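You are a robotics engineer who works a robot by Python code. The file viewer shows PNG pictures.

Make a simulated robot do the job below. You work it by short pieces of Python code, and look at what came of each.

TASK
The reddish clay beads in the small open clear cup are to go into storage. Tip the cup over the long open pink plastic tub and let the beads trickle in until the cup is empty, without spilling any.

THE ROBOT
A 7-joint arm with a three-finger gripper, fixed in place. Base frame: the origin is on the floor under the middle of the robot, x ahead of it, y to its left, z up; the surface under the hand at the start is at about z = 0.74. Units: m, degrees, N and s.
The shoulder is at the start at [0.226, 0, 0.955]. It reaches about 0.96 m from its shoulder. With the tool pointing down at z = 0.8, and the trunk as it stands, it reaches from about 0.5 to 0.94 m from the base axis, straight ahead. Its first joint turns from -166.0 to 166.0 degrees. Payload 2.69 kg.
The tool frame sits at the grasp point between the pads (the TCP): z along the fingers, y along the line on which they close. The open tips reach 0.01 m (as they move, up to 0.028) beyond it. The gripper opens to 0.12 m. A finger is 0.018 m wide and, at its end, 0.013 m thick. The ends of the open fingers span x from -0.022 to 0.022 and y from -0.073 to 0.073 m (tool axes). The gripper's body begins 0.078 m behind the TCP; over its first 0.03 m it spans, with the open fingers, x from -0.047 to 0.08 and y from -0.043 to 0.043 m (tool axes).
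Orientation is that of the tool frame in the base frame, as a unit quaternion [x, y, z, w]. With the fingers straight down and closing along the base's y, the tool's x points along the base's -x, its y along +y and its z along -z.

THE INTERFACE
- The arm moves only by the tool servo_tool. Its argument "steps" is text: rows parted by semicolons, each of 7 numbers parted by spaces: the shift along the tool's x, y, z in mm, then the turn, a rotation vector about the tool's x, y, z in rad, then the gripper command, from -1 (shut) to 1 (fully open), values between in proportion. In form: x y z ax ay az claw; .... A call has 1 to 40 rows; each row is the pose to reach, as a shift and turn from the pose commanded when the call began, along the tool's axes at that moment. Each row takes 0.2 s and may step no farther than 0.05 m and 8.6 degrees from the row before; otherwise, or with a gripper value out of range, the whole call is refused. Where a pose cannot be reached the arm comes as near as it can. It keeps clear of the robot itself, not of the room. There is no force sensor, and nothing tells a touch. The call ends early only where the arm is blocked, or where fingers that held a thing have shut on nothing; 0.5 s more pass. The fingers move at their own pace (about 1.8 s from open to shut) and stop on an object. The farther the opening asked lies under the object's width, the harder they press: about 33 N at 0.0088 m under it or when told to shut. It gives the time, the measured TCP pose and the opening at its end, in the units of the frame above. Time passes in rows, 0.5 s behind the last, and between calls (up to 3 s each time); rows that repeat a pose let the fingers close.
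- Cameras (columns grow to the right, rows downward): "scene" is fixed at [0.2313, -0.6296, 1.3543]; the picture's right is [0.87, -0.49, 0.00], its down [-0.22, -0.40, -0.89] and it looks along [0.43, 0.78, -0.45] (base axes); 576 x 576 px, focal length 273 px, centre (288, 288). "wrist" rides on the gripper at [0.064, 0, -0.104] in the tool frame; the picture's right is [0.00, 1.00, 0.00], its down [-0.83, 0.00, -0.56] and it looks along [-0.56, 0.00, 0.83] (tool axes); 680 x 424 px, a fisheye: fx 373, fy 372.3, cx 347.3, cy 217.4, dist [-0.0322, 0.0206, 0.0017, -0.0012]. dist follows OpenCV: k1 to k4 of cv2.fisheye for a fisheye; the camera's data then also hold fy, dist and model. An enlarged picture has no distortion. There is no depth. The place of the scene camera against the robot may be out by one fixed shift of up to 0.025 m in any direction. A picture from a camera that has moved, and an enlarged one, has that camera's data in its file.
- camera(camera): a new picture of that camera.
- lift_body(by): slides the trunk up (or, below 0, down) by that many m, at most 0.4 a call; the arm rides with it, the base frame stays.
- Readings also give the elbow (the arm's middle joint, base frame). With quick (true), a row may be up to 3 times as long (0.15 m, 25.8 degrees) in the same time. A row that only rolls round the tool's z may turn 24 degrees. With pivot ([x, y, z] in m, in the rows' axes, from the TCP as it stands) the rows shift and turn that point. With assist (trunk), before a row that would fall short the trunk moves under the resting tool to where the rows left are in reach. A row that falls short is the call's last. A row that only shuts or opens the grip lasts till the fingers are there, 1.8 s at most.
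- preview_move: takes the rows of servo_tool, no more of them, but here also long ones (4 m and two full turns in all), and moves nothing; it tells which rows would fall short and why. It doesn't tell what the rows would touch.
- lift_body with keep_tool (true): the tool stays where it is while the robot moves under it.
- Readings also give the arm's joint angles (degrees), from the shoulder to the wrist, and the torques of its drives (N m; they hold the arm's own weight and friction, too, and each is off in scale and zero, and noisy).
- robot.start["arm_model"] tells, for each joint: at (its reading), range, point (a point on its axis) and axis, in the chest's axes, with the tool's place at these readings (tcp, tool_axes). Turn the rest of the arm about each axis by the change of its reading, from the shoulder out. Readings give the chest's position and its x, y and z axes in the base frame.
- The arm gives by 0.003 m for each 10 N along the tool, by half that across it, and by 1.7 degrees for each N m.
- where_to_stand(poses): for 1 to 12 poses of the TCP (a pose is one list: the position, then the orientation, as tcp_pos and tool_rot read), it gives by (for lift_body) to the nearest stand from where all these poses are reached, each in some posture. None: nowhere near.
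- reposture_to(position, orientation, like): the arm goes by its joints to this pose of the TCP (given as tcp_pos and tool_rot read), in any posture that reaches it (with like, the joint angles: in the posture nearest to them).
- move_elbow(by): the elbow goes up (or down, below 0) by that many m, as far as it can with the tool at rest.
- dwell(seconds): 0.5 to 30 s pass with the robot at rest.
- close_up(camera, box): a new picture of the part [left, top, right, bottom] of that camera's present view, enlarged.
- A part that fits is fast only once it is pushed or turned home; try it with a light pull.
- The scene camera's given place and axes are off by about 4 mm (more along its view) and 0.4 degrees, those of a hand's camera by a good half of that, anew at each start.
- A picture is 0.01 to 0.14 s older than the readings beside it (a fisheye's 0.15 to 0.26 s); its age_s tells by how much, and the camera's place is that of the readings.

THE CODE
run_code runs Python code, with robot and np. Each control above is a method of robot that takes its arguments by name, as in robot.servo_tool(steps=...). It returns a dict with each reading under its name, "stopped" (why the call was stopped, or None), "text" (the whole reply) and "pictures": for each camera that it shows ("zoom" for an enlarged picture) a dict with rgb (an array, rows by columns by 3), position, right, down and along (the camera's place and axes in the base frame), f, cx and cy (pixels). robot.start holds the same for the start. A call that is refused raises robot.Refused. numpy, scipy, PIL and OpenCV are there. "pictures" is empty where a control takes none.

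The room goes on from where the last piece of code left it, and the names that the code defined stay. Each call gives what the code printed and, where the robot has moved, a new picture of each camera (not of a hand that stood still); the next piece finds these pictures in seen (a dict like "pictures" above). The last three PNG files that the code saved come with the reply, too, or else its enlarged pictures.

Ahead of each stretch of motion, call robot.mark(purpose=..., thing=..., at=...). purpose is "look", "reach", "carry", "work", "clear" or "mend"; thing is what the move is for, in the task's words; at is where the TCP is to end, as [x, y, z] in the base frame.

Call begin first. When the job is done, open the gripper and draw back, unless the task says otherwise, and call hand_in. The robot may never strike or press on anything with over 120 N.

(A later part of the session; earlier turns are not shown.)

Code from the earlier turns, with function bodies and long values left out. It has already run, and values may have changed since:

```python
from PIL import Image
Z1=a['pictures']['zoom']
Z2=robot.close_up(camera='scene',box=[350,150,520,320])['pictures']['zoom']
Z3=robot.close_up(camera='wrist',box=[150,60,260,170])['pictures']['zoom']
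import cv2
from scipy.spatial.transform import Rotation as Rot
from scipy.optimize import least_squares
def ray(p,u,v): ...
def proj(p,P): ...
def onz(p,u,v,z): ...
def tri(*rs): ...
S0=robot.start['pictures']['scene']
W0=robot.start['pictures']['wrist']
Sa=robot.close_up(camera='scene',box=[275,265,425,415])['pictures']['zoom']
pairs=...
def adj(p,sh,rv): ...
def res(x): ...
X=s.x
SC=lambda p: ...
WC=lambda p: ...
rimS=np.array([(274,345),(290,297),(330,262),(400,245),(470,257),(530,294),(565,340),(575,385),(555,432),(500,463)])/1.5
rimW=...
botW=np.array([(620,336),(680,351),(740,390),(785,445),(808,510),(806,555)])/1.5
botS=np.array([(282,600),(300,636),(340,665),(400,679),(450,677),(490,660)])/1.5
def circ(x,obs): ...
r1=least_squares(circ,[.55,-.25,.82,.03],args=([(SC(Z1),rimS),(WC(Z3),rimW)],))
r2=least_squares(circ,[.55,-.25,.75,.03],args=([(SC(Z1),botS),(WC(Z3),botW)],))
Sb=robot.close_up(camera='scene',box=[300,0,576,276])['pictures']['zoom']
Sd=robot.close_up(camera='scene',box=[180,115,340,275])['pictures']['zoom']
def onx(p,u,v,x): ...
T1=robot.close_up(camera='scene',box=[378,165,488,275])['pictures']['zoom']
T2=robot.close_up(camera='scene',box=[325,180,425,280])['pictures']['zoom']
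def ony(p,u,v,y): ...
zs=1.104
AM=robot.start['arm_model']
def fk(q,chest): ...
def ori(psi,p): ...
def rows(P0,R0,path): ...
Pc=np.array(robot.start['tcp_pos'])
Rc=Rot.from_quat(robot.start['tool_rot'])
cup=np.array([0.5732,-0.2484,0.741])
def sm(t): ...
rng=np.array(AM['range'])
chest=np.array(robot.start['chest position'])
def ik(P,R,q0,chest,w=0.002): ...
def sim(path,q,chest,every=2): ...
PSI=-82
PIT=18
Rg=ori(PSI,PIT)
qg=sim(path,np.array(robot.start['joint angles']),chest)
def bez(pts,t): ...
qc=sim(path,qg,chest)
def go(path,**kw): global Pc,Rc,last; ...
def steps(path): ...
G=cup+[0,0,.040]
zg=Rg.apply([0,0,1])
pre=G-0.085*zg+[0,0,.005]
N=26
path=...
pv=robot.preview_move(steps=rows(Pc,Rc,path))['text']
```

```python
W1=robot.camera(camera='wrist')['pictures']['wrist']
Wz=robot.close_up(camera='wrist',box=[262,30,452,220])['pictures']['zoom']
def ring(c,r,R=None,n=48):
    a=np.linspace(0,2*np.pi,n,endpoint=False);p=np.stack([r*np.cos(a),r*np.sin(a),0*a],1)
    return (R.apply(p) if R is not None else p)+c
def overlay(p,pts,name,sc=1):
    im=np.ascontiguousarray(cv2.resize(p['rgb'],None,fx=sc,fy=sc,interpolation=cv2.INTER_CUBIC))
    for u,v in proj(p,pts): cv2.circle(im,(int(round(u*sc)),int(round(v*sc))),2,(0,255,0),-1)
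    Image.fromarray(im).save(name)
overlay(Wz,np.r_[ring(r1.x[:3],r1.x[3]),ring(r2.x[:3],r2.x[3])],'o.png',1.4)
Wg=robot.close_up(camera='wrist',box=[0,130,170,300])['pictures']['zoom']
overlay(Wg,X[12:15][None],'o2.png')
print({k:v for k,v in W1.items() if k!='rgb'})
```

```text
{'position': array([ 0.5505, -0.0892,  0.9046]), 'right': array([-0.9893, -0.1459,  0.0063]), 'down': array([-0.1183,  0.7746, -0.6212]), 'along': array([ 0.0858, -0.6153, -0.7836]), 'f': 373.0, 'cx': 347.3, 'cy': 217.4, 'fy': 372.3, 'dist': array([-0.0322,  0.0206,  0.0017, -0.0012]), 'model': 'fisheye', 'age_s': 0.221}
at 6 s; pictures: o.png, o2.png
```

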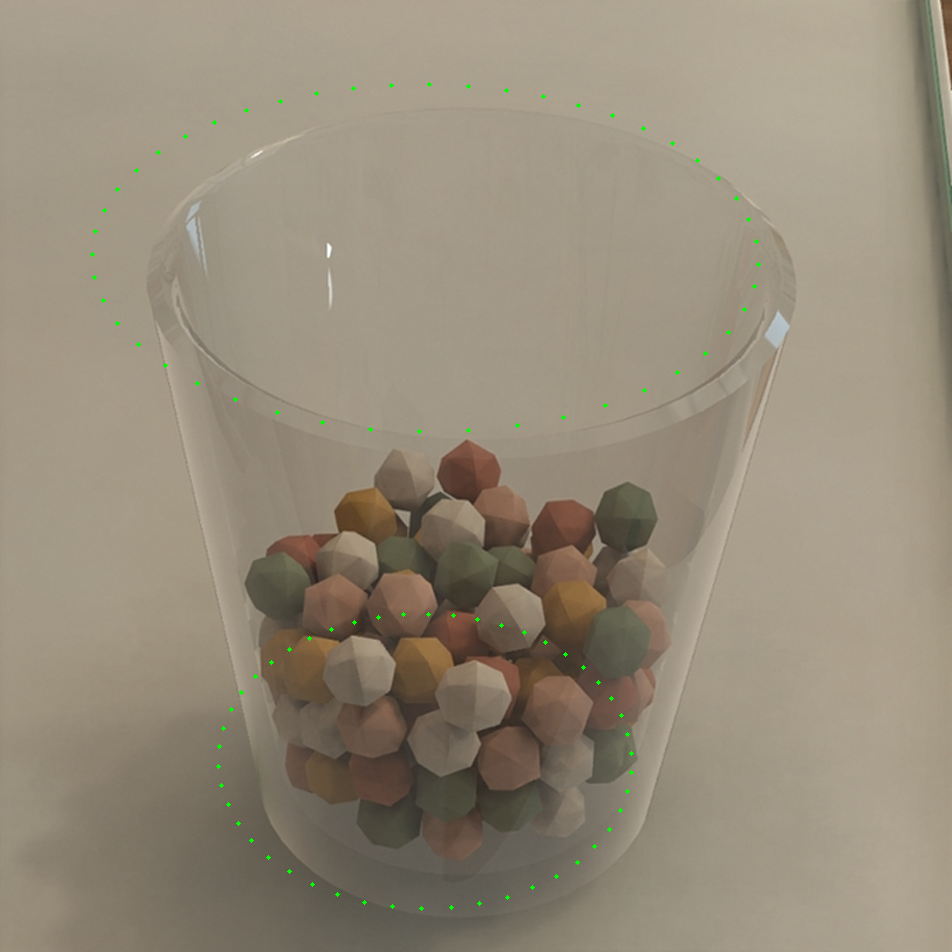

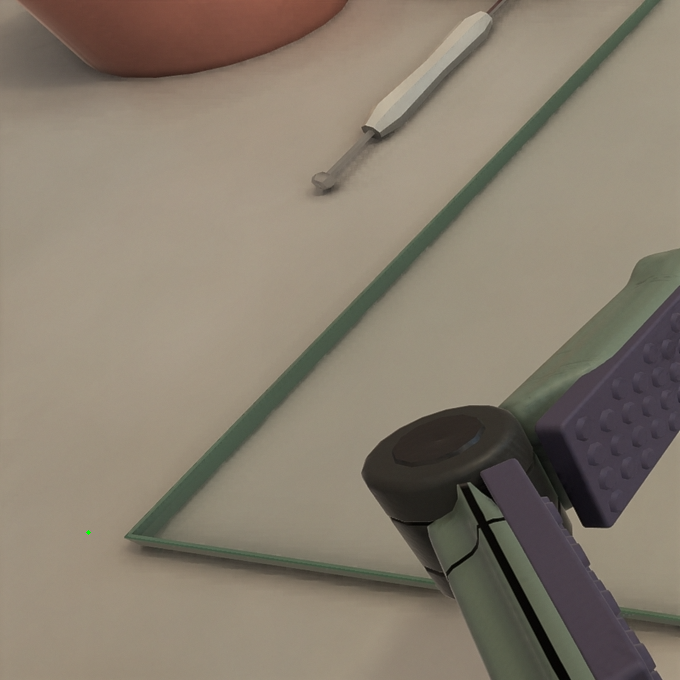

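```python
rimW2=np.array([(147,272),(165,218),(215,170),(300,129),(400,109),(480,107),(600,124),(700,163),(770,222),(796,285),(785,338),(735,392),(650,434),(480,459),(330,436),(220,387),(162,328)])/1.4
botW2=np.array([(266,818),(290,860),(350,897),(450,916),(550,903),(615,868),(643,825)])/1.4
def adjw(p,sh,rv):
    M=np.stack([p['right'],p['down'],p['along']],1)
    return adj(p,M@sh,M@rv)
obs={k:[('s',)+a,('w',)+b] for k,(a,b) in pairs.items()}
obs['glass far'].append(('w',Wg,126,537))
obs['ball']=[('s',Sa,507,404),('w',Wg,323,181)]
def cam(kind,p,x): return adj(p,x[:3],x[3:6]) if kind=='s' else adjw(p,x[6:9],x[9:12])
def fit():
    global X,SC,WC,PT
    names=list(obs)
    def res(x):
        r=[];c=x[12:18];P=x[18:].reshape(-1,3)
        for i,k in enumerate(names):
            for kind,p,u,v in obs[k]: r+=list((proj(cam(kind,p,x),P[i])[0]-[u,v])/2.0)
        r+=list(x[:3]/0.015)+list(x[3:6]/np.radians(.3))+list(x[6:9]/0.002)+list(x[9:12]/np.radians(.2))
        r+=[(P[0,2]-P[1,2])/0.001,(P[6,2]-0.74)/0.006,(P[0,2]-P[6,2]-0.004)/0.003,(c[4]-P[0,2]-.001)/0.002]
        r+=list((P[2:6,2]-P[2:6,2].mean())/0.001)
        r+=list(circ(c[[0,1,2,3]],[(cam('s',Z1,x),rimS),(cam('w',Z3,x),rimW),(cam('w',Wz,x),rimW2)])/0.001)
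        r+=list(circ(c[[0,1,4,5]],[(cam('s',Z1,x),botS),(cam('w',Z3,x),botW),(cam('w',Wz,x),botW2)])/0.0015)
        return np.array(r)
    x0=np.r_[np.zeros(12),.57,-.248,.818,.033,.744,.028,np.concatenate([tri(*[ray(*o[1:]) for o in obs[k]])[0] for k in names])]
    s=least_squares(res,x0);X=s.x
    print(s.cost,X[:3],np.degrees(X[3:6]),X[6:9],np.degrees(X[9:12]),'cup',X[12:18])
    PT=dict(zip(names,X[18:].reshape(-1,3)))
    for k,P in PT.items():print(k,P)
    SC=lambda p:cam('s',p,X);WC=lambda p:cam('w',p,X)
fit()
for z in(.818,.822):
    s=least_squares(lambda x:circ([x[0],x[1],z,x[2]],[(Wz,rimW2)]),[.57,-.25,.033]);print(z,s.x,s.fun.std())
```

```text
7.656789800991545 [-0.009   0.0085 -0.0215] [-0.0913  0.1599  0.126 ] [-0.0017 -0.0016 -0.0012] [-0.0327 -0.001   0.0607] cup [ 0.5705 -0.25    0.8166  0.0338  0.7417  0.0279]
glass far [ 0.7805 -0.1316  0.7398]
glass near [ 0.4927 -0.1302  0.7398]
book top near-right [ 0.8624 -0.1286  0.7794]
book top near-left [0.8409 0.0182 0.7793]
book top far-left [1.0401 0.0451 0.7793]
book top far-right [ 1.0592 -0.1024  0.7793]
book bot near-right [ 0.8634 -0.1291  0.7373]
nb corner [0.7388 0.0308 0.7552]
blue top nr [1.021  0.1312 0.7988]
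blue top nl [1.0173 0.2782 0.8006]
ball [ 0.8318 -0.2538  0.7396]
0.818 [ 0.5681 -0.2441  0.0327] 0.00034341686942039677
0.822 [ 0.5673 -0.237   0.0312] 0.0003275546583617276
at 6 s; pictures: none, as the robot has not moved
```

```python
cup=np.array([0.5697,-0.2495,0.740]);G=cup+[0,0,.041]
cl=lambda w:2*w/0.12-1
HOLD=cl(0.055)
P0=Pc.copy()
path=[(P0+(G-P0)*sm(t),Rg,cl(0.12-0.03*t*t)) for t in np.linspace(0,1,9)[1:]]+[(G,Rg,cl(0.076)),(G,Rg,cl(0.065)),(G,Rg,HOLD)]
robot.mark(purpose='reach',thing='small clear cup of clay beads',at=G.round(4).tolist())
r=go(path)
A=robot.close_up(camera='scene',box=[285,335,385,435])['pictures']['zoom']
B=robot.close_up(camera='wrist',box=[187,0,507,320])['pictures']['zoom']
```

```text
time_s: 9.8
tcp_pos: [0.5709, -0.25, 0.7829]
tool_rot: [0.61, -0.533, 0.442, 0.385]
width: 0.062
joint angles: [-62.7, 88.8, 108.4, 136.9, 62.4, 8.9, 43.7]
joint torques: [0.36, 11.9, -8.7, 2.13, -0.28, -1.14, 0.02]
elbow: [0.4188, 0.3042, 0.9372]
joints allow a turn about the tool's z of: [140.0, -350.0]
trunk travel left (down, up): [-0.532, 0.081]
chest position: [0.1262, -0.0003, 0.9556]
chest axes: [[1.0, 0.0, 0.0], [0.0, 1.0, 0.0], [0.0, 0.0, 1.0]]
err mm [ 1.2 -0.5  1.9] deg [ 0.2297 -0.0534 -0.2308]
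at 10 s; pictures: scene, wrist, 025_zoom.png, 026_zoom.png
```

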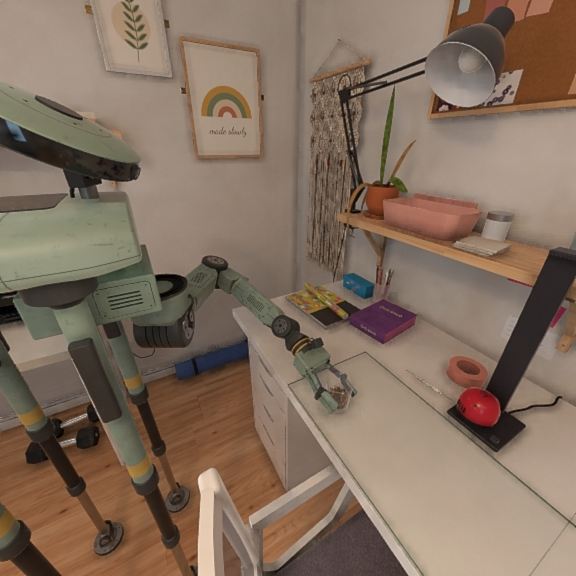

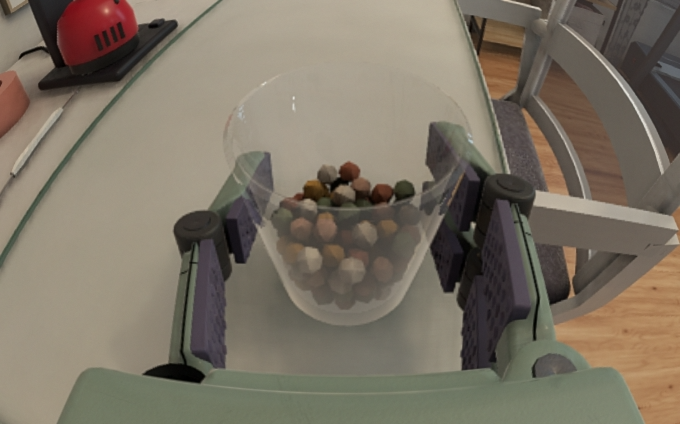

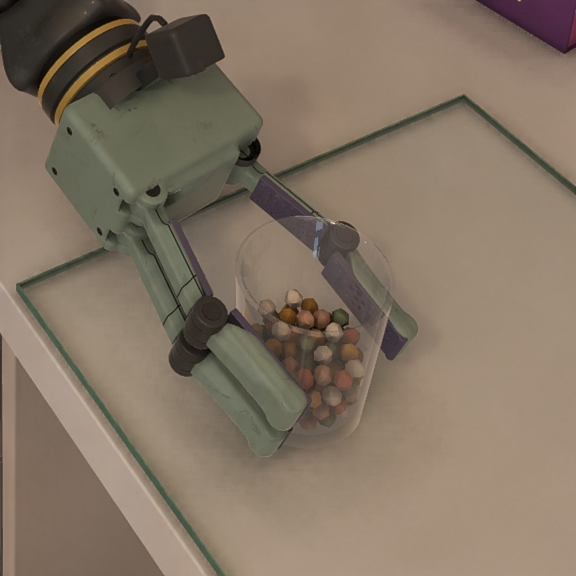

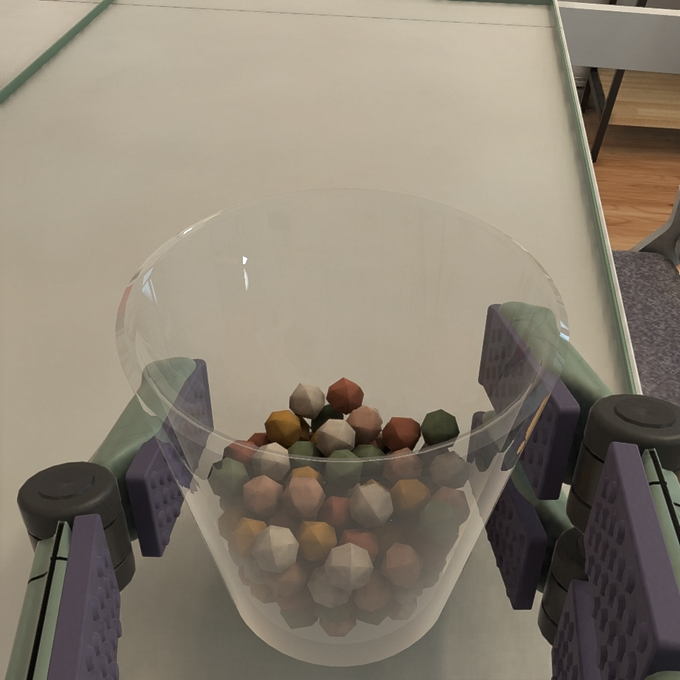

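```python
Gm=np.array(r['tcp_pos']);Rgm=Rot.from_quat(r['tool_rot']);B0=B
qg=np.array(r['joint angles'])
def simq(path,q):
    Q=[q];E=[]
    for P,R,g in path:
        q,e=ik(P,R,q,chest);Q.append(q);E.append(e)
    return np.array(Q),max(E)
STOP=np.array([.82,-.06,1.245])
def carry(t0,dp,N=30,c2=(.62,-.24,1.24)):
    out=[]
    for t in np.linspace(0,1,N+1)[1:]:
        u=sm(np.clip((t-t0)/(1-t0),0,1))
        out.append((bez([G,G+[0,0,.2],c2,STOP],sm(t)),ori(PSI+(-5-PSI)*u,PIT+dp*np.sin(np.pi*t)**2),HOLD))
    return out
for t0 in(0.1,.25,.4):
    for dp in(0,8):
        path=carry(t0,dp);Q,e=simq(path,qg)
        print(t0,dp,steps(path),'err %.2f'%e,'maxrate',np.abs(np.diff(Q,axis=0)).max(0).round(0),'min j6',np.abs(Q[:,5]).min().round(1),'max j4',Q[:,3].max().round(),'end',Q[-1].round(),robot.preview_move(steps=rows(Pc,Rc,path))['text'])
```

```text
0.1 0 (np.float64(0.030611640322153237), np.float64(4.275821775135892)) err 0.01 maxrate [ 3.  6.  7.  4. 51.  6. 45.] min j6 1.0 max j4 145.0 end [-58. 124.  58.  99. -74. -65. 123.] every row is in reach
0.1 8 (np.float64(0.030611640322153237), np.float64(4.283619480037666)) err 0.01 maxrate [ 2.  6.  8.  3. 46.  9. 51.] min j6 0.2 max j4 143.0 end [-58. 124.  58.  99. 106.  65. -57.] every row is in reach
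0.25 0 (np.float64(0.030611640322153237), np.float64(5.127418381344285)) err 0.00 maxrate [ 3.  5.  4.  3. 15.  6. 18.] min j6 8.6 max j4 139.0 end [-58. 124.  58.  99. 106.  65. -57.] every row is in reach
0.25 8 (np.float64(0.030611640322153237), np.float64(5.1578388404627145)) err 0.00 maxrate [ 3.  4.  5.  3.  7.  4. 11.] min j6 8.3 max j4 139.0 end [-58. 124.  58.  99. 106.  65. -57.] every row is in reach
0.4 0 (np.float64(0.030611640322153237), np.float64(6.390260631001381)) err 0.00 maxrate [ 3.  5.  5.  3. 13.  5. 14.] min j6 8.6 max j4 139.0 end [-58. 124.  58.  99. 106.  65. -57.] every row is in reach
0.4 8 (np.float64(0.030611640322153237), np.float64(6.4423432228024815)) err 0.00 maxrate [ 3.  4.  5.  3.  9.  4. 10.] min j6 8.3 max j4 139.0 end [-58. 124.  58.  99. 106.  65. -57.] every row is in reach
at 10 s; pictures: scene, wrist
```

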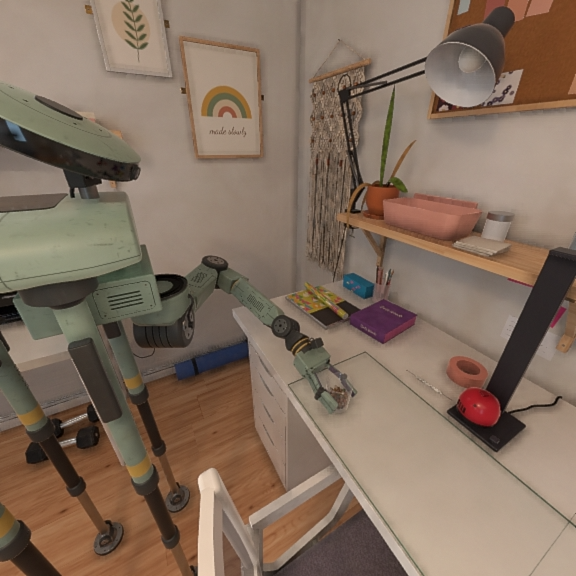

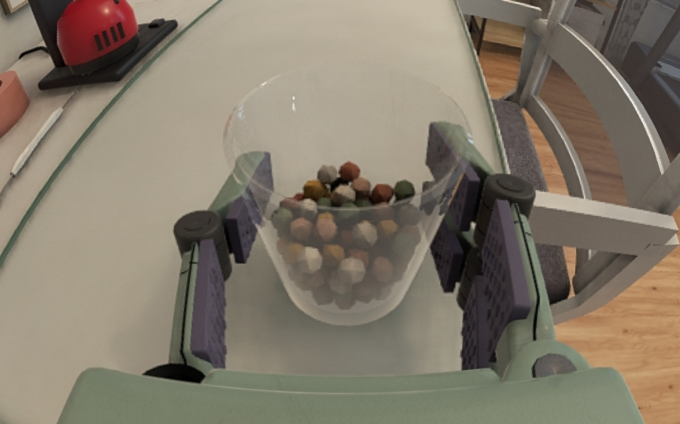

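```python
path=carry(0.33,4,N=32)
robot.mark(purpose='carry',thing='small clear cup of clay beads',at=STOP.tolist())
r=go(path)
W2=robot.camera(camera='wrist')['pictures']['wrist']
A=robot.close_up(camera='scene',box=[260,40,530,310])['pictures']['zoom']
WL=robot.close_up(camera='wrist',box=[60,0,340,280])['pictures']['zoom']
WR=robot.close_up(camera='wrist',box=[340,0,620,280])['pictures']['zoom']
```

```text
time_s: 16.5
tcp_pos: [0.8214, -0.0579, 1.2461]
tool_rot: [0.807, -0.035, 0.588, 0.028]
width: 0.062
joint angles: [-48.6, 112.4, 50.2, 99.0, 116.8, 78.2, -51.1]
joint torques: [0.4, 16.53, -8.86, -3.05, 1.37, -1.08, -0.02]
elbow: [0.4631, 0.2251, 1.1118]
joints allow a turn about the tool's z of: [220.0, -150.0]
trunk travel left (down, up): [-0.532, 0.081]
chest position: [0.1263, -0.0003, 0.9554]
chest axes: [[1.0, 0.0, -0.0002], [0.0, 1.0, 0.0], [0.0002, 0.0, 1.0]]
err mm [1.4 2.1 1.1] deg [-0.245  -0.1453 -0.135 ]
at 17 s; pictures: scene, wrist, 037_zoom.png, 038_zoom.png, 039_zoom.png
```

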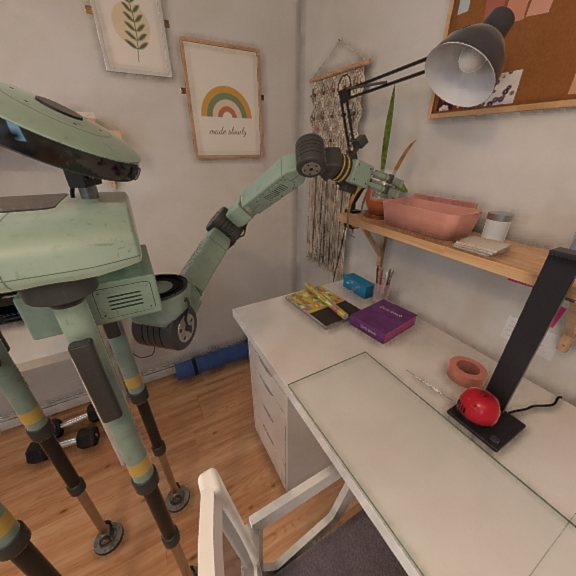

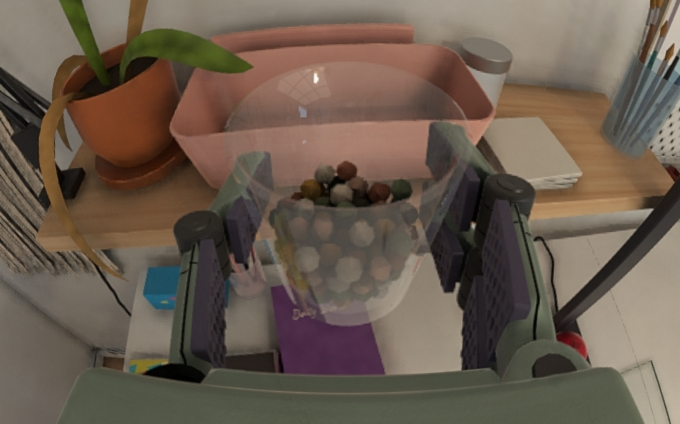

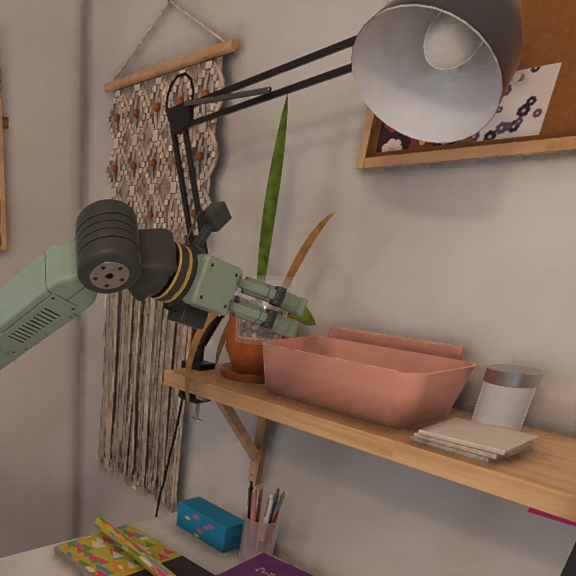

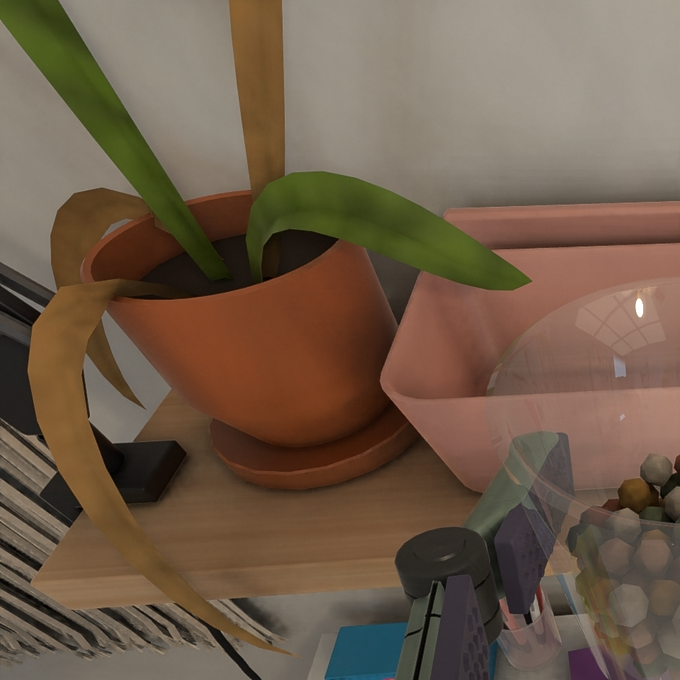

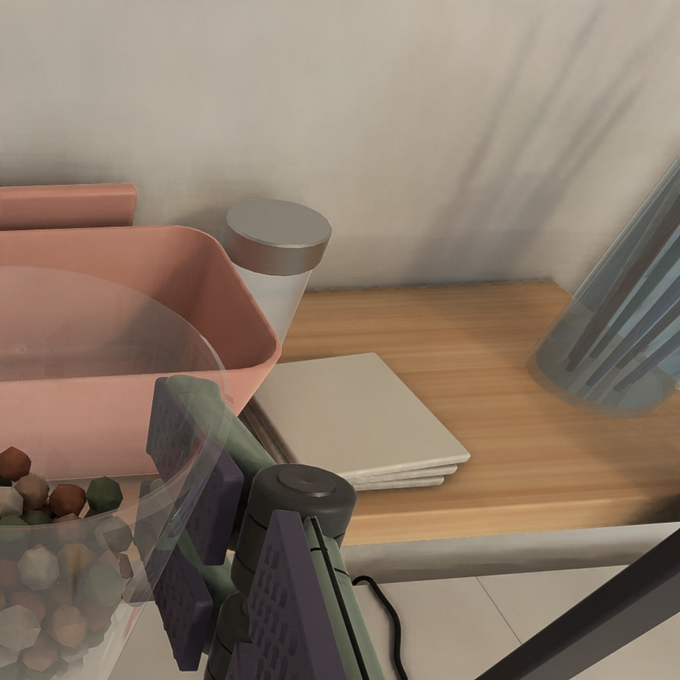

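```python
obs['leaf tip']=[('s',T1,158,143),('w',WL,532,282)]
obs['flange R']=[('s',T1,524,199),('w',WR,135,185)]
obs['flange L']=[('s',T1,195,148),('w',WL,446,210)]
obs['shelf corner']=[('s',T2,72,195),('w',WL,31,580)]
obs['coaster back']=[('s',Z2,550,321),('w',WR,373,353)]
obs['coaster front']=[('s',Z2,496,345),('w',WR,470,455)]
obs['dry leaf tip']=[('s',T2,141,307),('w',WL,291,654)]
fit()
rS=[(60,195),(140,212),(220,229),(300,245),(370,258)];rW=[(WL,420,399),(WL,550,395),(WL,670,392),(WR,20,380),(WR,140,376),(WR,230,371)]
bS=[(220,179),(350,203),(500,228)];bW=[(WL,520,250),(WL,670,244),(WR,20,231),(WR,160,226)]
for z in(1.17,1.175,1.18,1.185):
    print(z,'front S',np.array([onz(SC(T1),u,v,z)[0] for u,v in rS]),'W',np.array([onz(WC(p),u,v,z)[0] for p,u,v in rW]))
    print(z,'back S',np.array([onz(SC(T1),u,v,z)[0] for u,v in bS]),'W',np.array([onz(WC(p),u,v,z)[0] for p,u,v in bW]))
    print('  ends',onz(WC(WL),400,320,z),onz(WC(WR),245,290,z))
# cup in the hand
B=robot.close_up(camera='wrist',box=[187,0,507,320])['pictures']['zoom']
cupR_t=Rgm.inv();cupO_t=Rgm.inv().apply(np.array([X[12],X[13],0.740])-Gm)
Pm=np.array(r['tcp_pos']);Rm=Rot.from_quat(r['tool_rot'])
cp=np.r_[ring(np.array([0,0,.0766]),.0338),ring(np.zeros(3),.028)]
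overlay(WC(B),Pm+Rm.apply(cupO_t+cupR_t.apply(cp)),'o.png',1.4);print(cupO_t)
```

```text
9.736541533810437 [-0.0097  0.01   -0.0204] [-0.2517  0.0642  0.2531] [-0.001  -0.0016 -0.0017] [ 0.0114 -0.043   0.0571] cup [ 0.5698 -0.2495  0.8174  0.0338  0.7425  0.0279]
glass far [ 0.7793 -0.1312  0.7407]
glass near [ 0.492  -0.1299  0.7405]
book top near-right [ 0.8602 -0.1282  0.7812]
book top near-left [0.8385 0.0181 0.7811]
book top far-left [1.0367 0.0449 0.7812]
book top far-right [ 1.0562 -0.1019  0.7811]
book bot near-right [ 0.8619 -0.1285  0.7384]
nb corner [0.7375 0.0309 0.7561]
blue top nr [1.0167 0.1302 0.8012]
blue top nl [1.0122 0.2757 0.8033]
ball [ 0.8304 -0.2531  0.7407]
leaf tip [ 0.9978 -0.0025  1.2064]
flange R [ 1.1232 -0.1563  1.1871]
flange L [1.1181 0.0614 1.1884]
shelf corner [0.9335 0.2611 1.0962]
coaster back [ 1.0529 -0.3057  1.1123]
coaster front [ 0.9591 -0.3156  1.1126]
dry leaf tip [0.9099 0.1534 1.0467]
1.17 front S [0.9794 0.9776 0.9759 0.9767 0.9797] W [0.9656 0.964  0.962  0.9663 0.9651 0.9656]
1.17 back S [1.123  1.1181 1.1212] W [1.1054 1.1068 1.1069 1.1075]
  ends [1.0324 0.076  1.17  ] [ 1.0331 -0.1987  1.17  ]
1.175 front S [0.9563 0.9545 0.9529 0.9537 0.9566] W [0.959  0.9574 0.9555 0.9597 0.9585 0.959 ]
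1.175 back S [1.0955 1.0907 1.0937] W [1.0946 1.096  1.0962 1.0967]
  ends [1.0239 0.0723 1.175 ] [ 1.0245 -0.1943  1.175 ]
1.18 front S [0.9332 0.9314 0.9299 0.9306 0.9334] W [0.9524 0.9509 0.949  0.953  0.9519 0.9524]
1.18 back S [1.068  1.0634 1.0663] W [1.0839 1.0852 1.0854 1.0859]
  ends [1.0153 0.0685 1.18  ] [ 1.0159 -0.1899  1.18  ]
1.185 front S [0.9101 0.9084 0.9068 0.9076 0.9103] W [0.9458 0.9443 0.9425 0.9464 0.9453 0.9458]
1.185 back S [1.0405 1.036  1.0388] W [1.0732 1.0745 1.0746 1.0751]
  ends [1.0067 0.0648 1.185 ] [ 1.0073 -0.1855  1.185 ]
[-0.041   0.001   0.0128]
at 17 s; pictures: o.png
```

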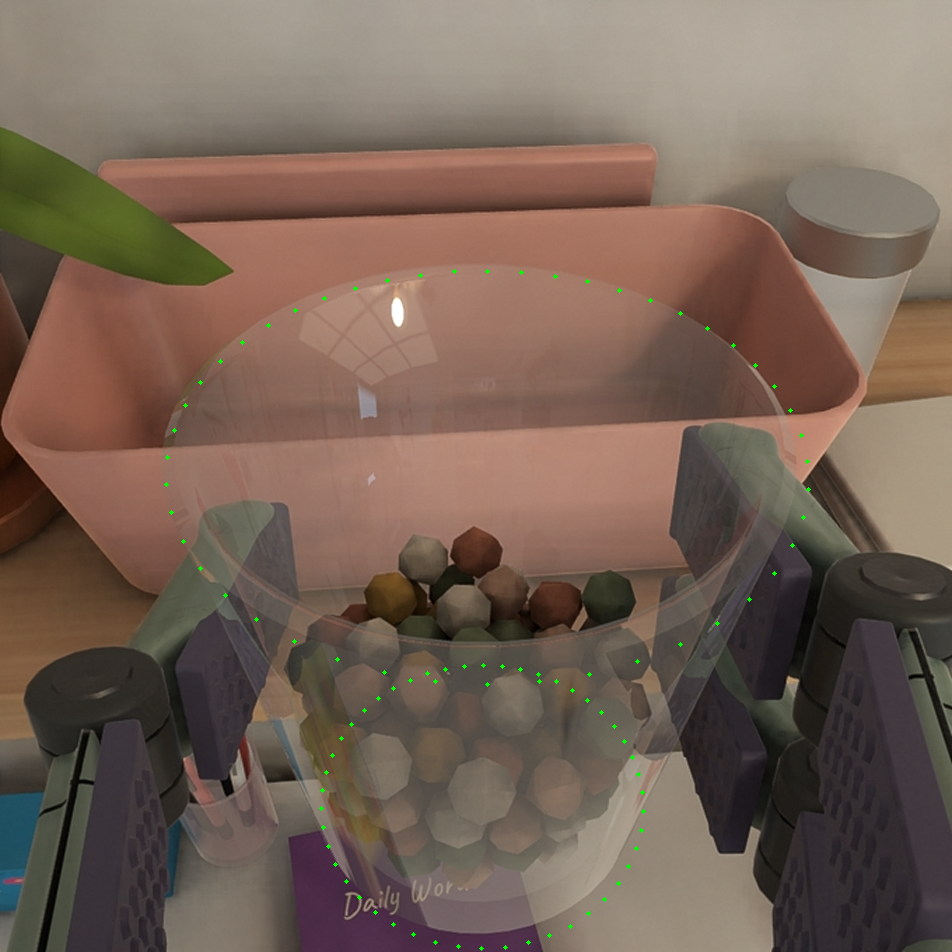

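```python
from scipy.spatial import cKDTree
def box(x,y,z,d=.006):
    g=np.meshgrid(*[np.linspace(a,b,max(2,int((b-a)/d)+1)) for a,b in(x,y,z)]);return np.stack([k.ravel() for k in g],1)
cupO_t=np.array([-0.0405,0,0.0142]);cupR_t=ori(0,PIT).inv()
cup_pts=np.concatenate([ring(np.array([0,0,h]),.028+.0058*h/.0766) for h in np.linspace(0,.0766,12)])
sph=np.random.RandomState(0).randn(600,3);sph/=np.linalg.norm(sph,axis=1)[:,None]
parts={'body':box((-.047,.047),(-.046,.046),(-.19,-.078)),'cam':box((.05,.1),(-.022,.022),(-.145,-.093)),'wrist':sph*.075+[0,0,-.236],
'thumb':box((-.012,.012),(-.056,-.031),(-.078,.028)),'fing':box((-.025,.025),(.031,.056),(-.078,.028)),'cup':cupO_t+cupR_t.apply(cup_pts)}
def rr(x0,x1,y0,y1,z,rc=.028):
    p=[]
    for x in np.arange(x0+rc,x1-rc,.004):p+=[(x,y0,z),(x,y1,z)]
    for y in np.arange(y0+rc,y1-rc,.004):p+=[(x0,y,z),(x1,y,z)]
    for a in np.linspace(0,np.pi/2,12):
        c,s=rc*np.cos(a),rc*np.sin(a);p+=[(x1-rc+c,y1-rc+s,z),(x0+rc-c,y1-rc+s,z),(x1-rc+c,y0+rc-s,z),(x0+rc-c,y0+rc-s,z)]
    return np.array(p)
env={'tub':np.concatenate([rr(.958+.005*k,1.097-.005*k,-.196+.015*k,.074-.015*k,1.175-.075*k) for k in np.linspace(0,1,14)]),
'leaf':box((.98,1.03),(-.005,.12),(1.2,1.255)),'jar':box((1.04,1.12),(-.29,-.205),(1.1,1.185)),'shelf':box((.915,1.13),(-.55,.26),(1.07,1.1),.01),'wall':box((1.118,1.13),(-.3,.2),(1.1,1.4),.01),'dry':box((.89,.97),(.13,.19),(1.04,1.23),.01)}
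trees={k:cKDTree(v) for k,v in env.items()}
def clear(P,R):
    o=[(round(t.query(P+R.apply(v))[0].min()*1000),a,b) for a,v in parts.items() for b,t in trees.items()]
    return sorted(o)[:3]
def pour(th,gam,L):
    Rx=Rot.from_rotvec([-np.radians(th),0,0]);R=Rx*ori(gam,PIT)
    O=np.array(L)-Rx.apply([0,.0338,.0766])
    return O-R.apply(cupO_t),R
q=np.array(r['joint angles'])
for gam in(12,22):
  qq=q.copy()
  for th,lz in[(20,1.25),(35,1.23),(50,1.21),(65,1.195),(80,1.185),(95,1.18),(110,1.18),(120,1.185),(130,1.195)]:
    P,R=pour(th,gam,[1.028,-.105,lz]);qq,e=ik(P,R,qq,chest)
    print(gam,th,P,clear(P,R),qq.round(),'%.2f'%e)
```

```text
12 20 [ 1.027  -0.1485  1.23  ] [(22, 'cup', 'jar'), (25, 'cup', 'tub'), (29, 'fing', 'jar')] [ -5. 115.  68.  38. 134.  68. -59.] 0.00
12 35 [ 1.027  -0.1522  1.2219] [(18, 'cup', 'jar'), (21, 'cup', 'tub'), (26, 'thumb', 'tub')] [ -8. 112.  63.  43. 133.  67. -71.] 0.00
12 50 [ 1.027  -0.1527  1.2144] [(10, 'thumb', 'tub'), (16, 'cup', 'jar'), (16, 'cup', 'tub')] [-11. 109.  58.  48. 132.  65. -82.] 0.00
12 65 [ 1.027  -0.1499  1.2116] [(3, 'thumb', 'tub'), (14, 'cup', 'tub'), (19, 'cup', 'jar')] [-14. 105.  53.  53. 132.  62. -94.] 0.00
12 80 [ 1.027  -0.1441  1.2126] [(2, 'thumb', 'tub'), (15, 'cup', 'tub'), (16, 'body', 'tub')] [ -16.  100.   48.   57.  132.   59. -104.] 0.00
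12 95 [ 1.027  -0.1356  1.2168] [(2, 'thumb', 'tub'), (4, 'body', 'tub'), (7, 'cam', 'leaf')] [ -17.   96.   43.   60.  133.   56. -115.] 0.00
12 110 [ 1.027  -0.125   1.2235] [(1, 'body', 'tub'), (1, 'cam', 'tub'), (2, 'thumb', 'tub')] [ -17.   92.   38.   63.  135.   52. -125.] 0.00
12 120 [ 1.027  -0.1172  1.2313] [(1, 'body', 'tub'), (1, 'cam', 'tub'), (4, 'thumb', 'tub')] [ -17.   90.   35.   65.  137.   49. -133.] 0.00
12 130 [ 1.027  -0.109   1.2427] [(1, 'cam', 'tub'), (2, 'body', 'tub'), (9, 'cam', 'leaf')] [ -16.   88.   32.   65.  140.   47. -140.] 0.00
22 20 [ 1.0271 -0.1486  1.23  ] [(22, 'cup', 'jar'), (25, 'cup', 'tub'), (29, 'fing', 'jar')] [ 12. 119.  73.  11. 139.  67. -56.] 0.42
22 35 [ 1.0271 -0.1523  1.222 ] [(18, 'cup', 'jar'), (21, 'cup', 'tub'), (28, 'fing', 'jar')] [ 11. 119.  68.  11. 135.  67. -64.] 0.03
22 50 [ 1.0271 -0.1528  1.2145] [(15, 'thumb', 'tub'), (16, 'cup', 'jar'), (16, 'cup', 'tub')] [ 13. 121.  63.   2. 130.  62. -68.] 0.49
22 65 [ 1.0271 -0.15    1.2117] [(8, 'thumb', 'tub'), (14, 'cup', 'tub'), (18, 'cup', 'jar')] [ 10. 121.  58.   2. 125.  60. -75.] 1.29
22 80 [ 1.0271 -0.1441  1.2128] [(6, 'thumb', 'tub'), (15, 'cup', 'tub'), (22, 'cam', 'leaf')] [  7. 120.  52.   2. 120.  58. -80.] 2.15
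22 95 [ 1.0271 -0.1356  1.217 ] [(4, 'cam', 'leaf'), (7, 'thumb', 'tub'), (16, 'body', 'tub')] [  4. 120.  46.   2. 115.  55. -86.] 3.03
22 110 [ 1.0271 -0.125   1.2236] [(1, 'cam', 'leaf'), (7, 'body', 'tub'), (8, 'thumb', 'tub')] [  1. 118.  40.   2. 109.  52. -90.] 3.91
22 120 [ 1.0271 -0.1171  1.2314] [(1, 'cam', 'leaf'), (1, 'cam', 'tub'), (6, 'body', 'tub')] [ -0. 118.  37.   2. 106.  50. -94.] 4.39
22 130 [ 1.0271 -0.1088  1.2428] [(1, 'cam', 'leaf'), (1, 'cam', 'tub'), (4, 'body', 'leaf')] [ -2. 117.  33.   2. 102.  47. -97.] 4.75
at 17 s; pictures: none, as the robot has not moved
```

```python
from scipy.interpolate import PchipInterpolator as PC
TH=[0,20,35,50,65,80,95,110,120,130]
fz=PC(TH,[1.28,1.26,1.24,1.221,1.205,1.194,1.19,1.192,1.199,1.212]);fg=PC(TH,[-5,-1,4,9,14,18,21,22,22,22]);fy=PC(TH,[-.06,-.085,-.098,-.104,-.108,-.112,-.117,-.123,-.127,-.13])
def pp(th): return (*pour(th,float(fg(th)),[1.025,float(fy(th)),float(fz(th))]),HOLD)
N=18;P0=Pc.copy();P50=pp(50)[0]
path1=[]
for t in np.linspace(0,1,N+1)[1:]:
    th=50*sm(np.clip((t-.25)/.75,0,1))
    path1.append((bez([P0,[.93,-.09,1.255],P50+[0,0.01,.03],P50],sm(t)),pp(th)[1],HOLD))
qq=q.copy()
for P,R,g in path1+[pp(t) for t in range(55,131,5)]:
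    qq,e=ik(P,R,qq,chest);print(P,clear(P,R),qq.round(),'%.2f'%e)
print(steps(path1))
print(robot.preview_move(steps=rows(Pc,Rc,path1+[pp(t) for t in range(55,131,5)]))['text'])
```

```text
[ 0.8229 -0.0608  1.2453] [(110, 'cup', 'tub'), (119, 'thumb', 'tub'), (120, 'cup', 'shelf')] [-48. 112.  51.  99. 117.  78. -51.] 0.00
[ 0.8313 -0.0632  1.246 ] [(102, 'cup', 'tub'), (111, 'thumb', 'tub'), (114, 'thumb', 'leaf')] [-47. 113.  51.  97. 117.  78. -51.] 0.00
[ 0.8441 -0.067   1.2471] [(90, 'cup', 'tub'), (101, 'thumb', 'leaf'), (101, 'thumb', 'tub')] [-46. 113.  53.  95. 118.  77. -50.] 0.00
[ 0.8607 -0.0723  1.2483] [(75, 'cup', 'tub'), (85, 'thumb', 'leaf'), (88, 'thumb', 'tub')] [-43. 113.  54.  92. 119.  75. -49.] 0.00
[ 0.88   -0.0789  1.2495] [(58, 'cup', 'tub'), (68, 'thumb', 'leaf'), (74, 'thumb', 'tub')] [-41. 114.  56.  88. 119.  74. -48.] 0.00
[ 0.901  -0.0866  1.2505] [(43, 'cup', 'tub'), (52, 'thumb', 'leaf'), (60, 'fing', 'tub')] [-38. 114.  57.  83. 120.  72. -48.] 0.00
[ 0.9225 -0.0952  1.251 ] [(34, 'cup', 'tub'), (43, 'thumb', 'leaf'), (50, 'fing', 'tub')] [-34. 113.  59.  78. 122.  70. -48.] 0.00
[ 0.9436 -0.1042  1.251 ] [(30, 'cup', 'tub'), (46, 'thumb', 'leaf'), (49, 'fing', 'tub')] [-31. 113.  60.  73. 123.  68. -50.] 0.00
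[ 0.9633 -0.1133  1.2502] [(27, 'cup', 'tub'), (50, 'thumb', 'tub'), (52, 'thumb', 'leaf')] [-27. 112.  60.  69. 124.  67. -53.] 0.00
[ 0.9806 -0.122   1.2486] [(27, 'cup', 'tub'), (49, 'thumb', 'tub'), (59, 'thumb', 'leaf')] [-24. 112.  61.  64. 125.  65. -56.] 0.00
[ 0.9951 -0.1298  1.2461] [(30, 'cup', 'tub'), (46, 'thumb', 'tub'), (55, 'cup', 'jar')] [-21. 111.  61.  60. 127.  64. -60.] 0.00
[ 1.0064 -0.1366  1.2429] [(35, 'cup', 'tub'), (42, 'thumb', 'tub'), (45, 'cup', 'jar')] [-18. 111.  61.  56. 128.  63. -64.] 0.00
[ 1.0145 -0.142   1.2392] [(37, 'thumb', 'tub'), (38, 'cup', 'jar'), (39, 'cup', 'tub')] [-16. 111.  60.  53. 129.  62. -69.] 0.00
[ 1.0197 -0.146   1.2353] [(31, 'thumb', 'tub'), (33, 'cup', 'jar'), (35, 'cup', 'tub')] [-15. 110.  60.  52. 129.  62. -73.] 0.00
[ 1.0225 -0.1488  1.2315] [(26, 'thumb', 'tub'), (30, 'cup', 'jar'), (31, 'cup', 'tub')] [-14. 110.  59.  51. 130.  62. -76.] 0.00
[ 1.0237 -0.1505  1.2283] [(22, 'thumb', 'tub'), (27, 'cup', 'jar'), (27, 'cup', 'tub')] [-13. 109.  59.  50. 130.  62. -79.] 0.00
[ 1.024  -0.1514  1.2261] [(19, 'thumb', 'tub'), (24, 'cup', 'tub'), (25, 'cup', 'jar')] [-13. 109.  58.  50. 130.  62. -81.] 0.00
[ 1.024  -0.1516  1.2254] [(18, 'thumb', 'tub'), (23, 'cup', 'tub'), (24, 'cup', 'jar')] [-13. 109.  58.  50. 130.  62. -82.] 0.00
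[ 1.024  -0.1525  1.2238] [(15, 'thumb', 'tub'), (21, 'cup', 'tub'), (22, 'cup', 'jar')] [-13. 108.  57.  50. 130.  63. -86.] 0.00
[ 1.024  -0.1529  1.2224] [(13, 'thumb', 'tub'), (18, 'cup', 'tub'), (21, 'cup', 'jar')] [-13. 108.  56.  49. 130.  63. -90.] 0.00
[ 1.024  -0.1529  1.2216] [(11, 'thumb', 'tub'), (16, 'cup', 'tub'), (20, 'cup', 'jar')] [-12. 108.  55.  49. 129.  63. -93.] 0.00
[ 1.024  -0.1526  1.2211] [(10, 'thumb', 'tub'), (14, 'cup', 'tub'), (19, 'cup', 'jar')] [-12. 107.  53.  49. 128.  63. -97.] 0.00
[ 1.0241 -0.152   1.221 ] [(9, 'thumb', 'tub'), (13, 'cup', 'tub'), (18, 'cup', 'jar')] [ -12.  107.   52.   48.  128.   63. -100.] 0.00
[ 1.0241 -0.1511  1.2217] [(10, 'thumb', 'tub'), (14, 'cup', 'tub'), (17, 'cup', 'jar')] [ -12.  106.   50.   48.  127.   63. -103.] 0.00
[ 1.0241 -0.1501  1.2232] [(12, 'thumb', 'tub'), (17, 'cup', 'jar'), (17, 'cup', 'tub')] [ -12.  106.   48.   48.  126.   63. -106.] 0.00
[ 1.0241 -0.1489  1.2247] [(14, 'thumb', 'tub'), (19, 'cup', 'jar'), (21, 'cam', 'leaf')] [ -13.  105.   47.   48.  125.   62. -109.] 0.00
[ 1.0241 -0.1476  1.227 ] [(14, 'thumb', 'tub'), (16, 'cam', 'leaf'), (23, 'cup', 'jar')] [ -13.  104.   45.   48.  125.   62. -112.] 0.00
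[ 1.0241 -0.1462  1.2298] [(12, 'cam', 'leaf'), (16, 'thumb', 'tub'), (23, 'body', 'tub')] [ -13.  103.   43.   49.  124.   61. -115.] 0.00
[ 1.0241 -0.1447  1.2327] [(9, 'cam', 'leaf'), (17, 'thumb', 'tub'), (21, 'body', 'tub')] [ -14.  102.   42.   50.  124.   59. -118.] 0.00
[ 1.0241 -0.143   1.2356] [(8, 'cam', 'leaf'), (17, 'thumb', 'tub'), (19, 'body', 'tub')] [ -14.  101.   40.   51.  124.   58. -121.] 0.00
[ 1.0241 -0.1412  1.2399] [(6, 'cam', 'leaf'), (14, 'cam', 'tub'), (19, 'body', 'tub')] [ -15.   99.   39.   52.  124.   56. -124.] 0.00
[ 1.0241 -0.1391  1.2454] [(6, 'cam', 'leaf'), (11, 'cam', 'tub'), (20, 'body', 'tub')] [ -15.   98.   37.   53.  124.   55. -128.] 0.00
[ 1.0241 -0.1366  1.252 ] [(7, 'cam', 'leaf'), (8, 'cam', 'tub'), (22, 'body', 'tub')] [ -15.   97.   36.   54.  124.   53. -131.] 0.00
[ 1.0241 -0.1338  1.2598] [(7, 'cam', 'leaf'), (7, 'cam', 'tub'), (26, 'body', 'tub')] [ -15.   97.   34.   54.  124.   52. -134.] 0.00
(np.float64(0.023207827801238885), np.float64(5.8548470206273455))
every row is in reach
at 17 s; pictures: scene, wrist
```

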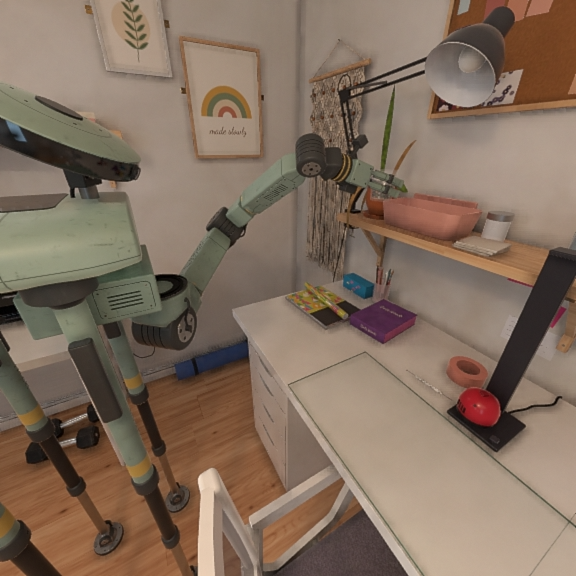

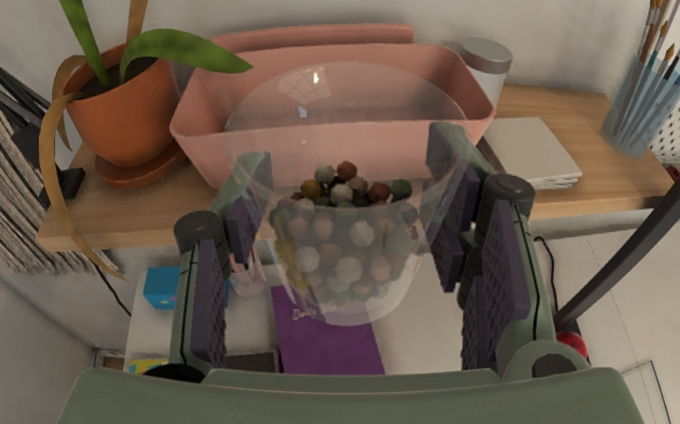

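```python
robot.mark(purpose='carry',thing='small clear cup of clay beads, to over the pink tub',at=P50.round(4).tolist())
r=go(path1)
def look():
    global A,B,Wn
    Wn=robot.camera(camera='wrist')['pictures']['wrist']
    A=robot.close_up(camera='scene',box=[375,130,515,270])['pictures']['zoom']
    B=robot.close_up(camera='wrist',box=[100,0,500,400])['pictures']['zoom']
    Image.fromarray(A['rgb']).resize((864,864),Image.BICUBIC).save('a.png');Image.fromarray(B['rgb']).save('b.png')
    overlay(WC(Wn),rr(.960,1.096,-.195,.073,1.174)[::3],'o.png',1.5)
look()
```

```text
time_s: 20.4
tcp_pos: [1.024, -0.1511, 1.2278]
tool_rot: [0.751, 0.305, 0.505, 0.297]
width: 0.062
joint angles: [-12.1, 108.0, 55.8, 49.6, 132.3, 63.3, -80.7]
joint torques: [0.47, 26.03, -7.14, 2.26, 0.63, -1.49, 0.09]
elbow: [0.5635, 0.0426, 1.0851]
joints allow a turn about the tool's z of: [260.0, -100.0]
trunk travel left (down, up): [-0.532, 0.081]
chest position: [0.1259, -0.0, 0.9555]
chest axes: [[1.0, 0.0, -0.0001], [0.0, 1.0, 0.0001], [0.0001, -0.0001, 1.0]]
err mm [-0.0224  0.537   2.4473] deg [0.2318 0.0331 0.1106]
at 21 s; pictures: scene, wrist, a.png, b.png, o.png
```

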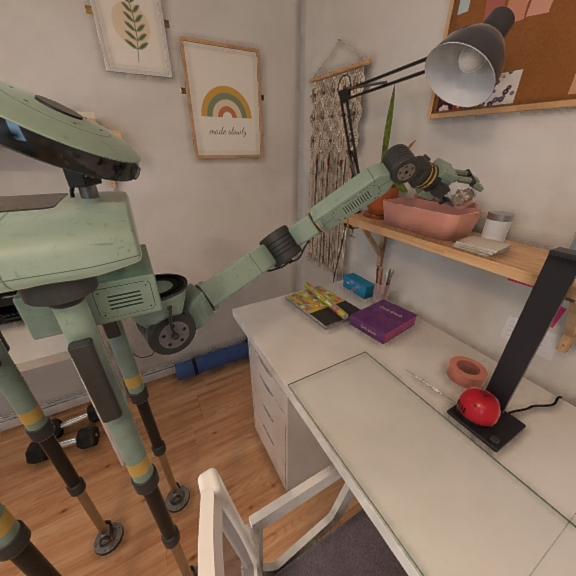

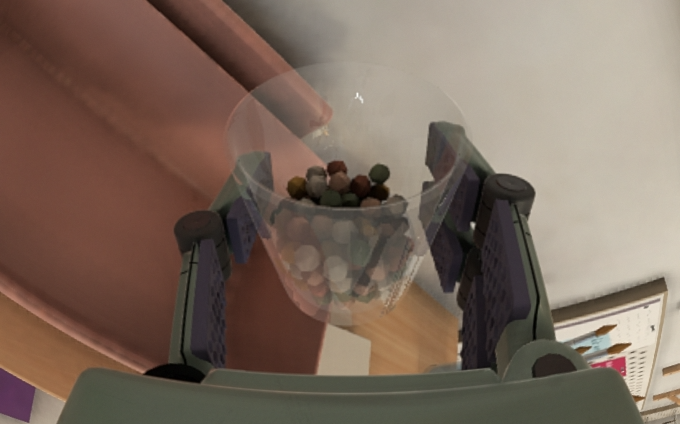

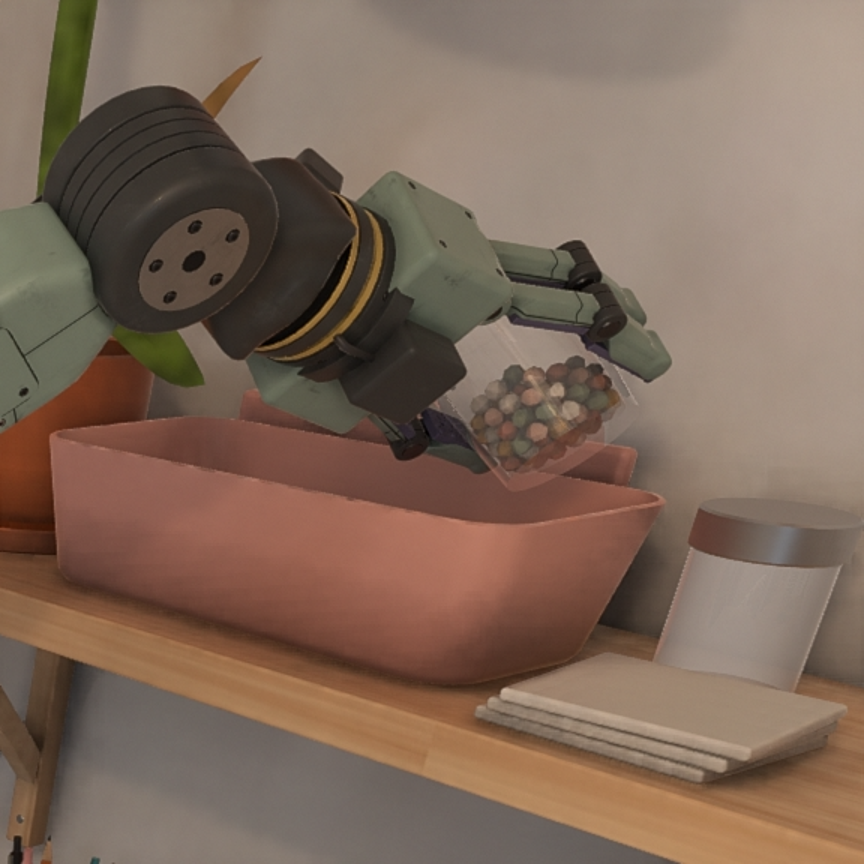

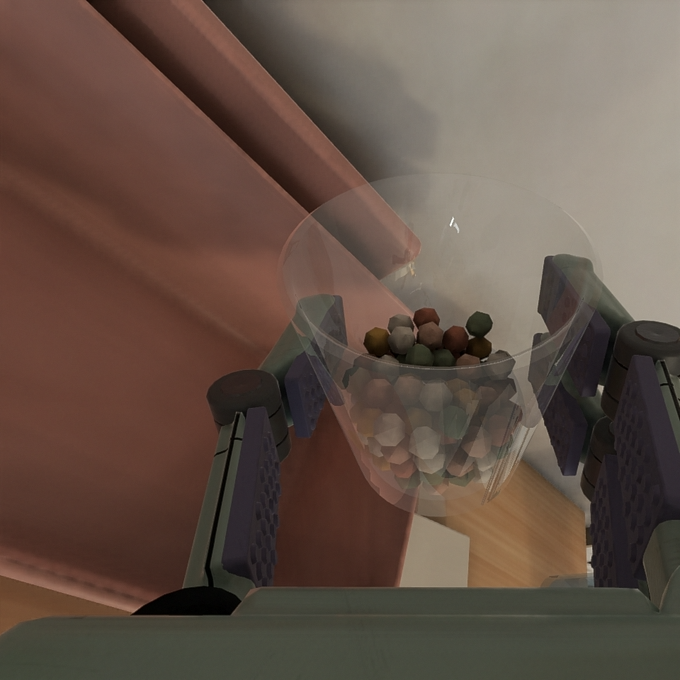

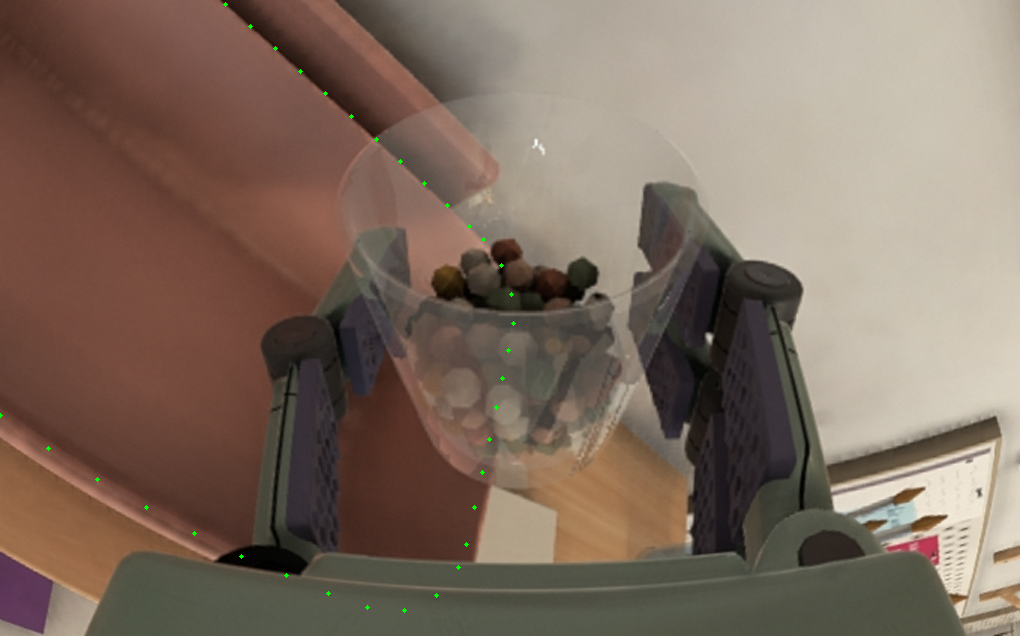

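```python
def edges(x,y,z):
    return np.concatenate([box(x,(b,b),(c,c),.004) for b in y for c in z]+[box((a,a),y,(c,c),.004) for a in x for c in z]+[box((a,a),(b,b),z,.004) for a in x for b in y])
E=np.r_[edges((-.047,.047),(-.046,.046),(-.19,-.078)),edges((.05,.1),(-.022,.022),(-.145,-.093)),edges((-.012,.012),(-.056,-.031),(-.078,.028)),cupO_t+cupR_t.apply(cp)]
overlay(SC(A),np.array(r['tcp_pos'])+Rot.from_quat(r['tool_rot']).apply(E),'o.png',1.6)
overlay(SC(Sd),np.array(robot.start['tcp_pos'])+Rot.from_quat(robot.start['tool_rot']).apply(E),'o2.png',1.6)
```

```text
at 21 s; pictures: o.png, o2.png
```

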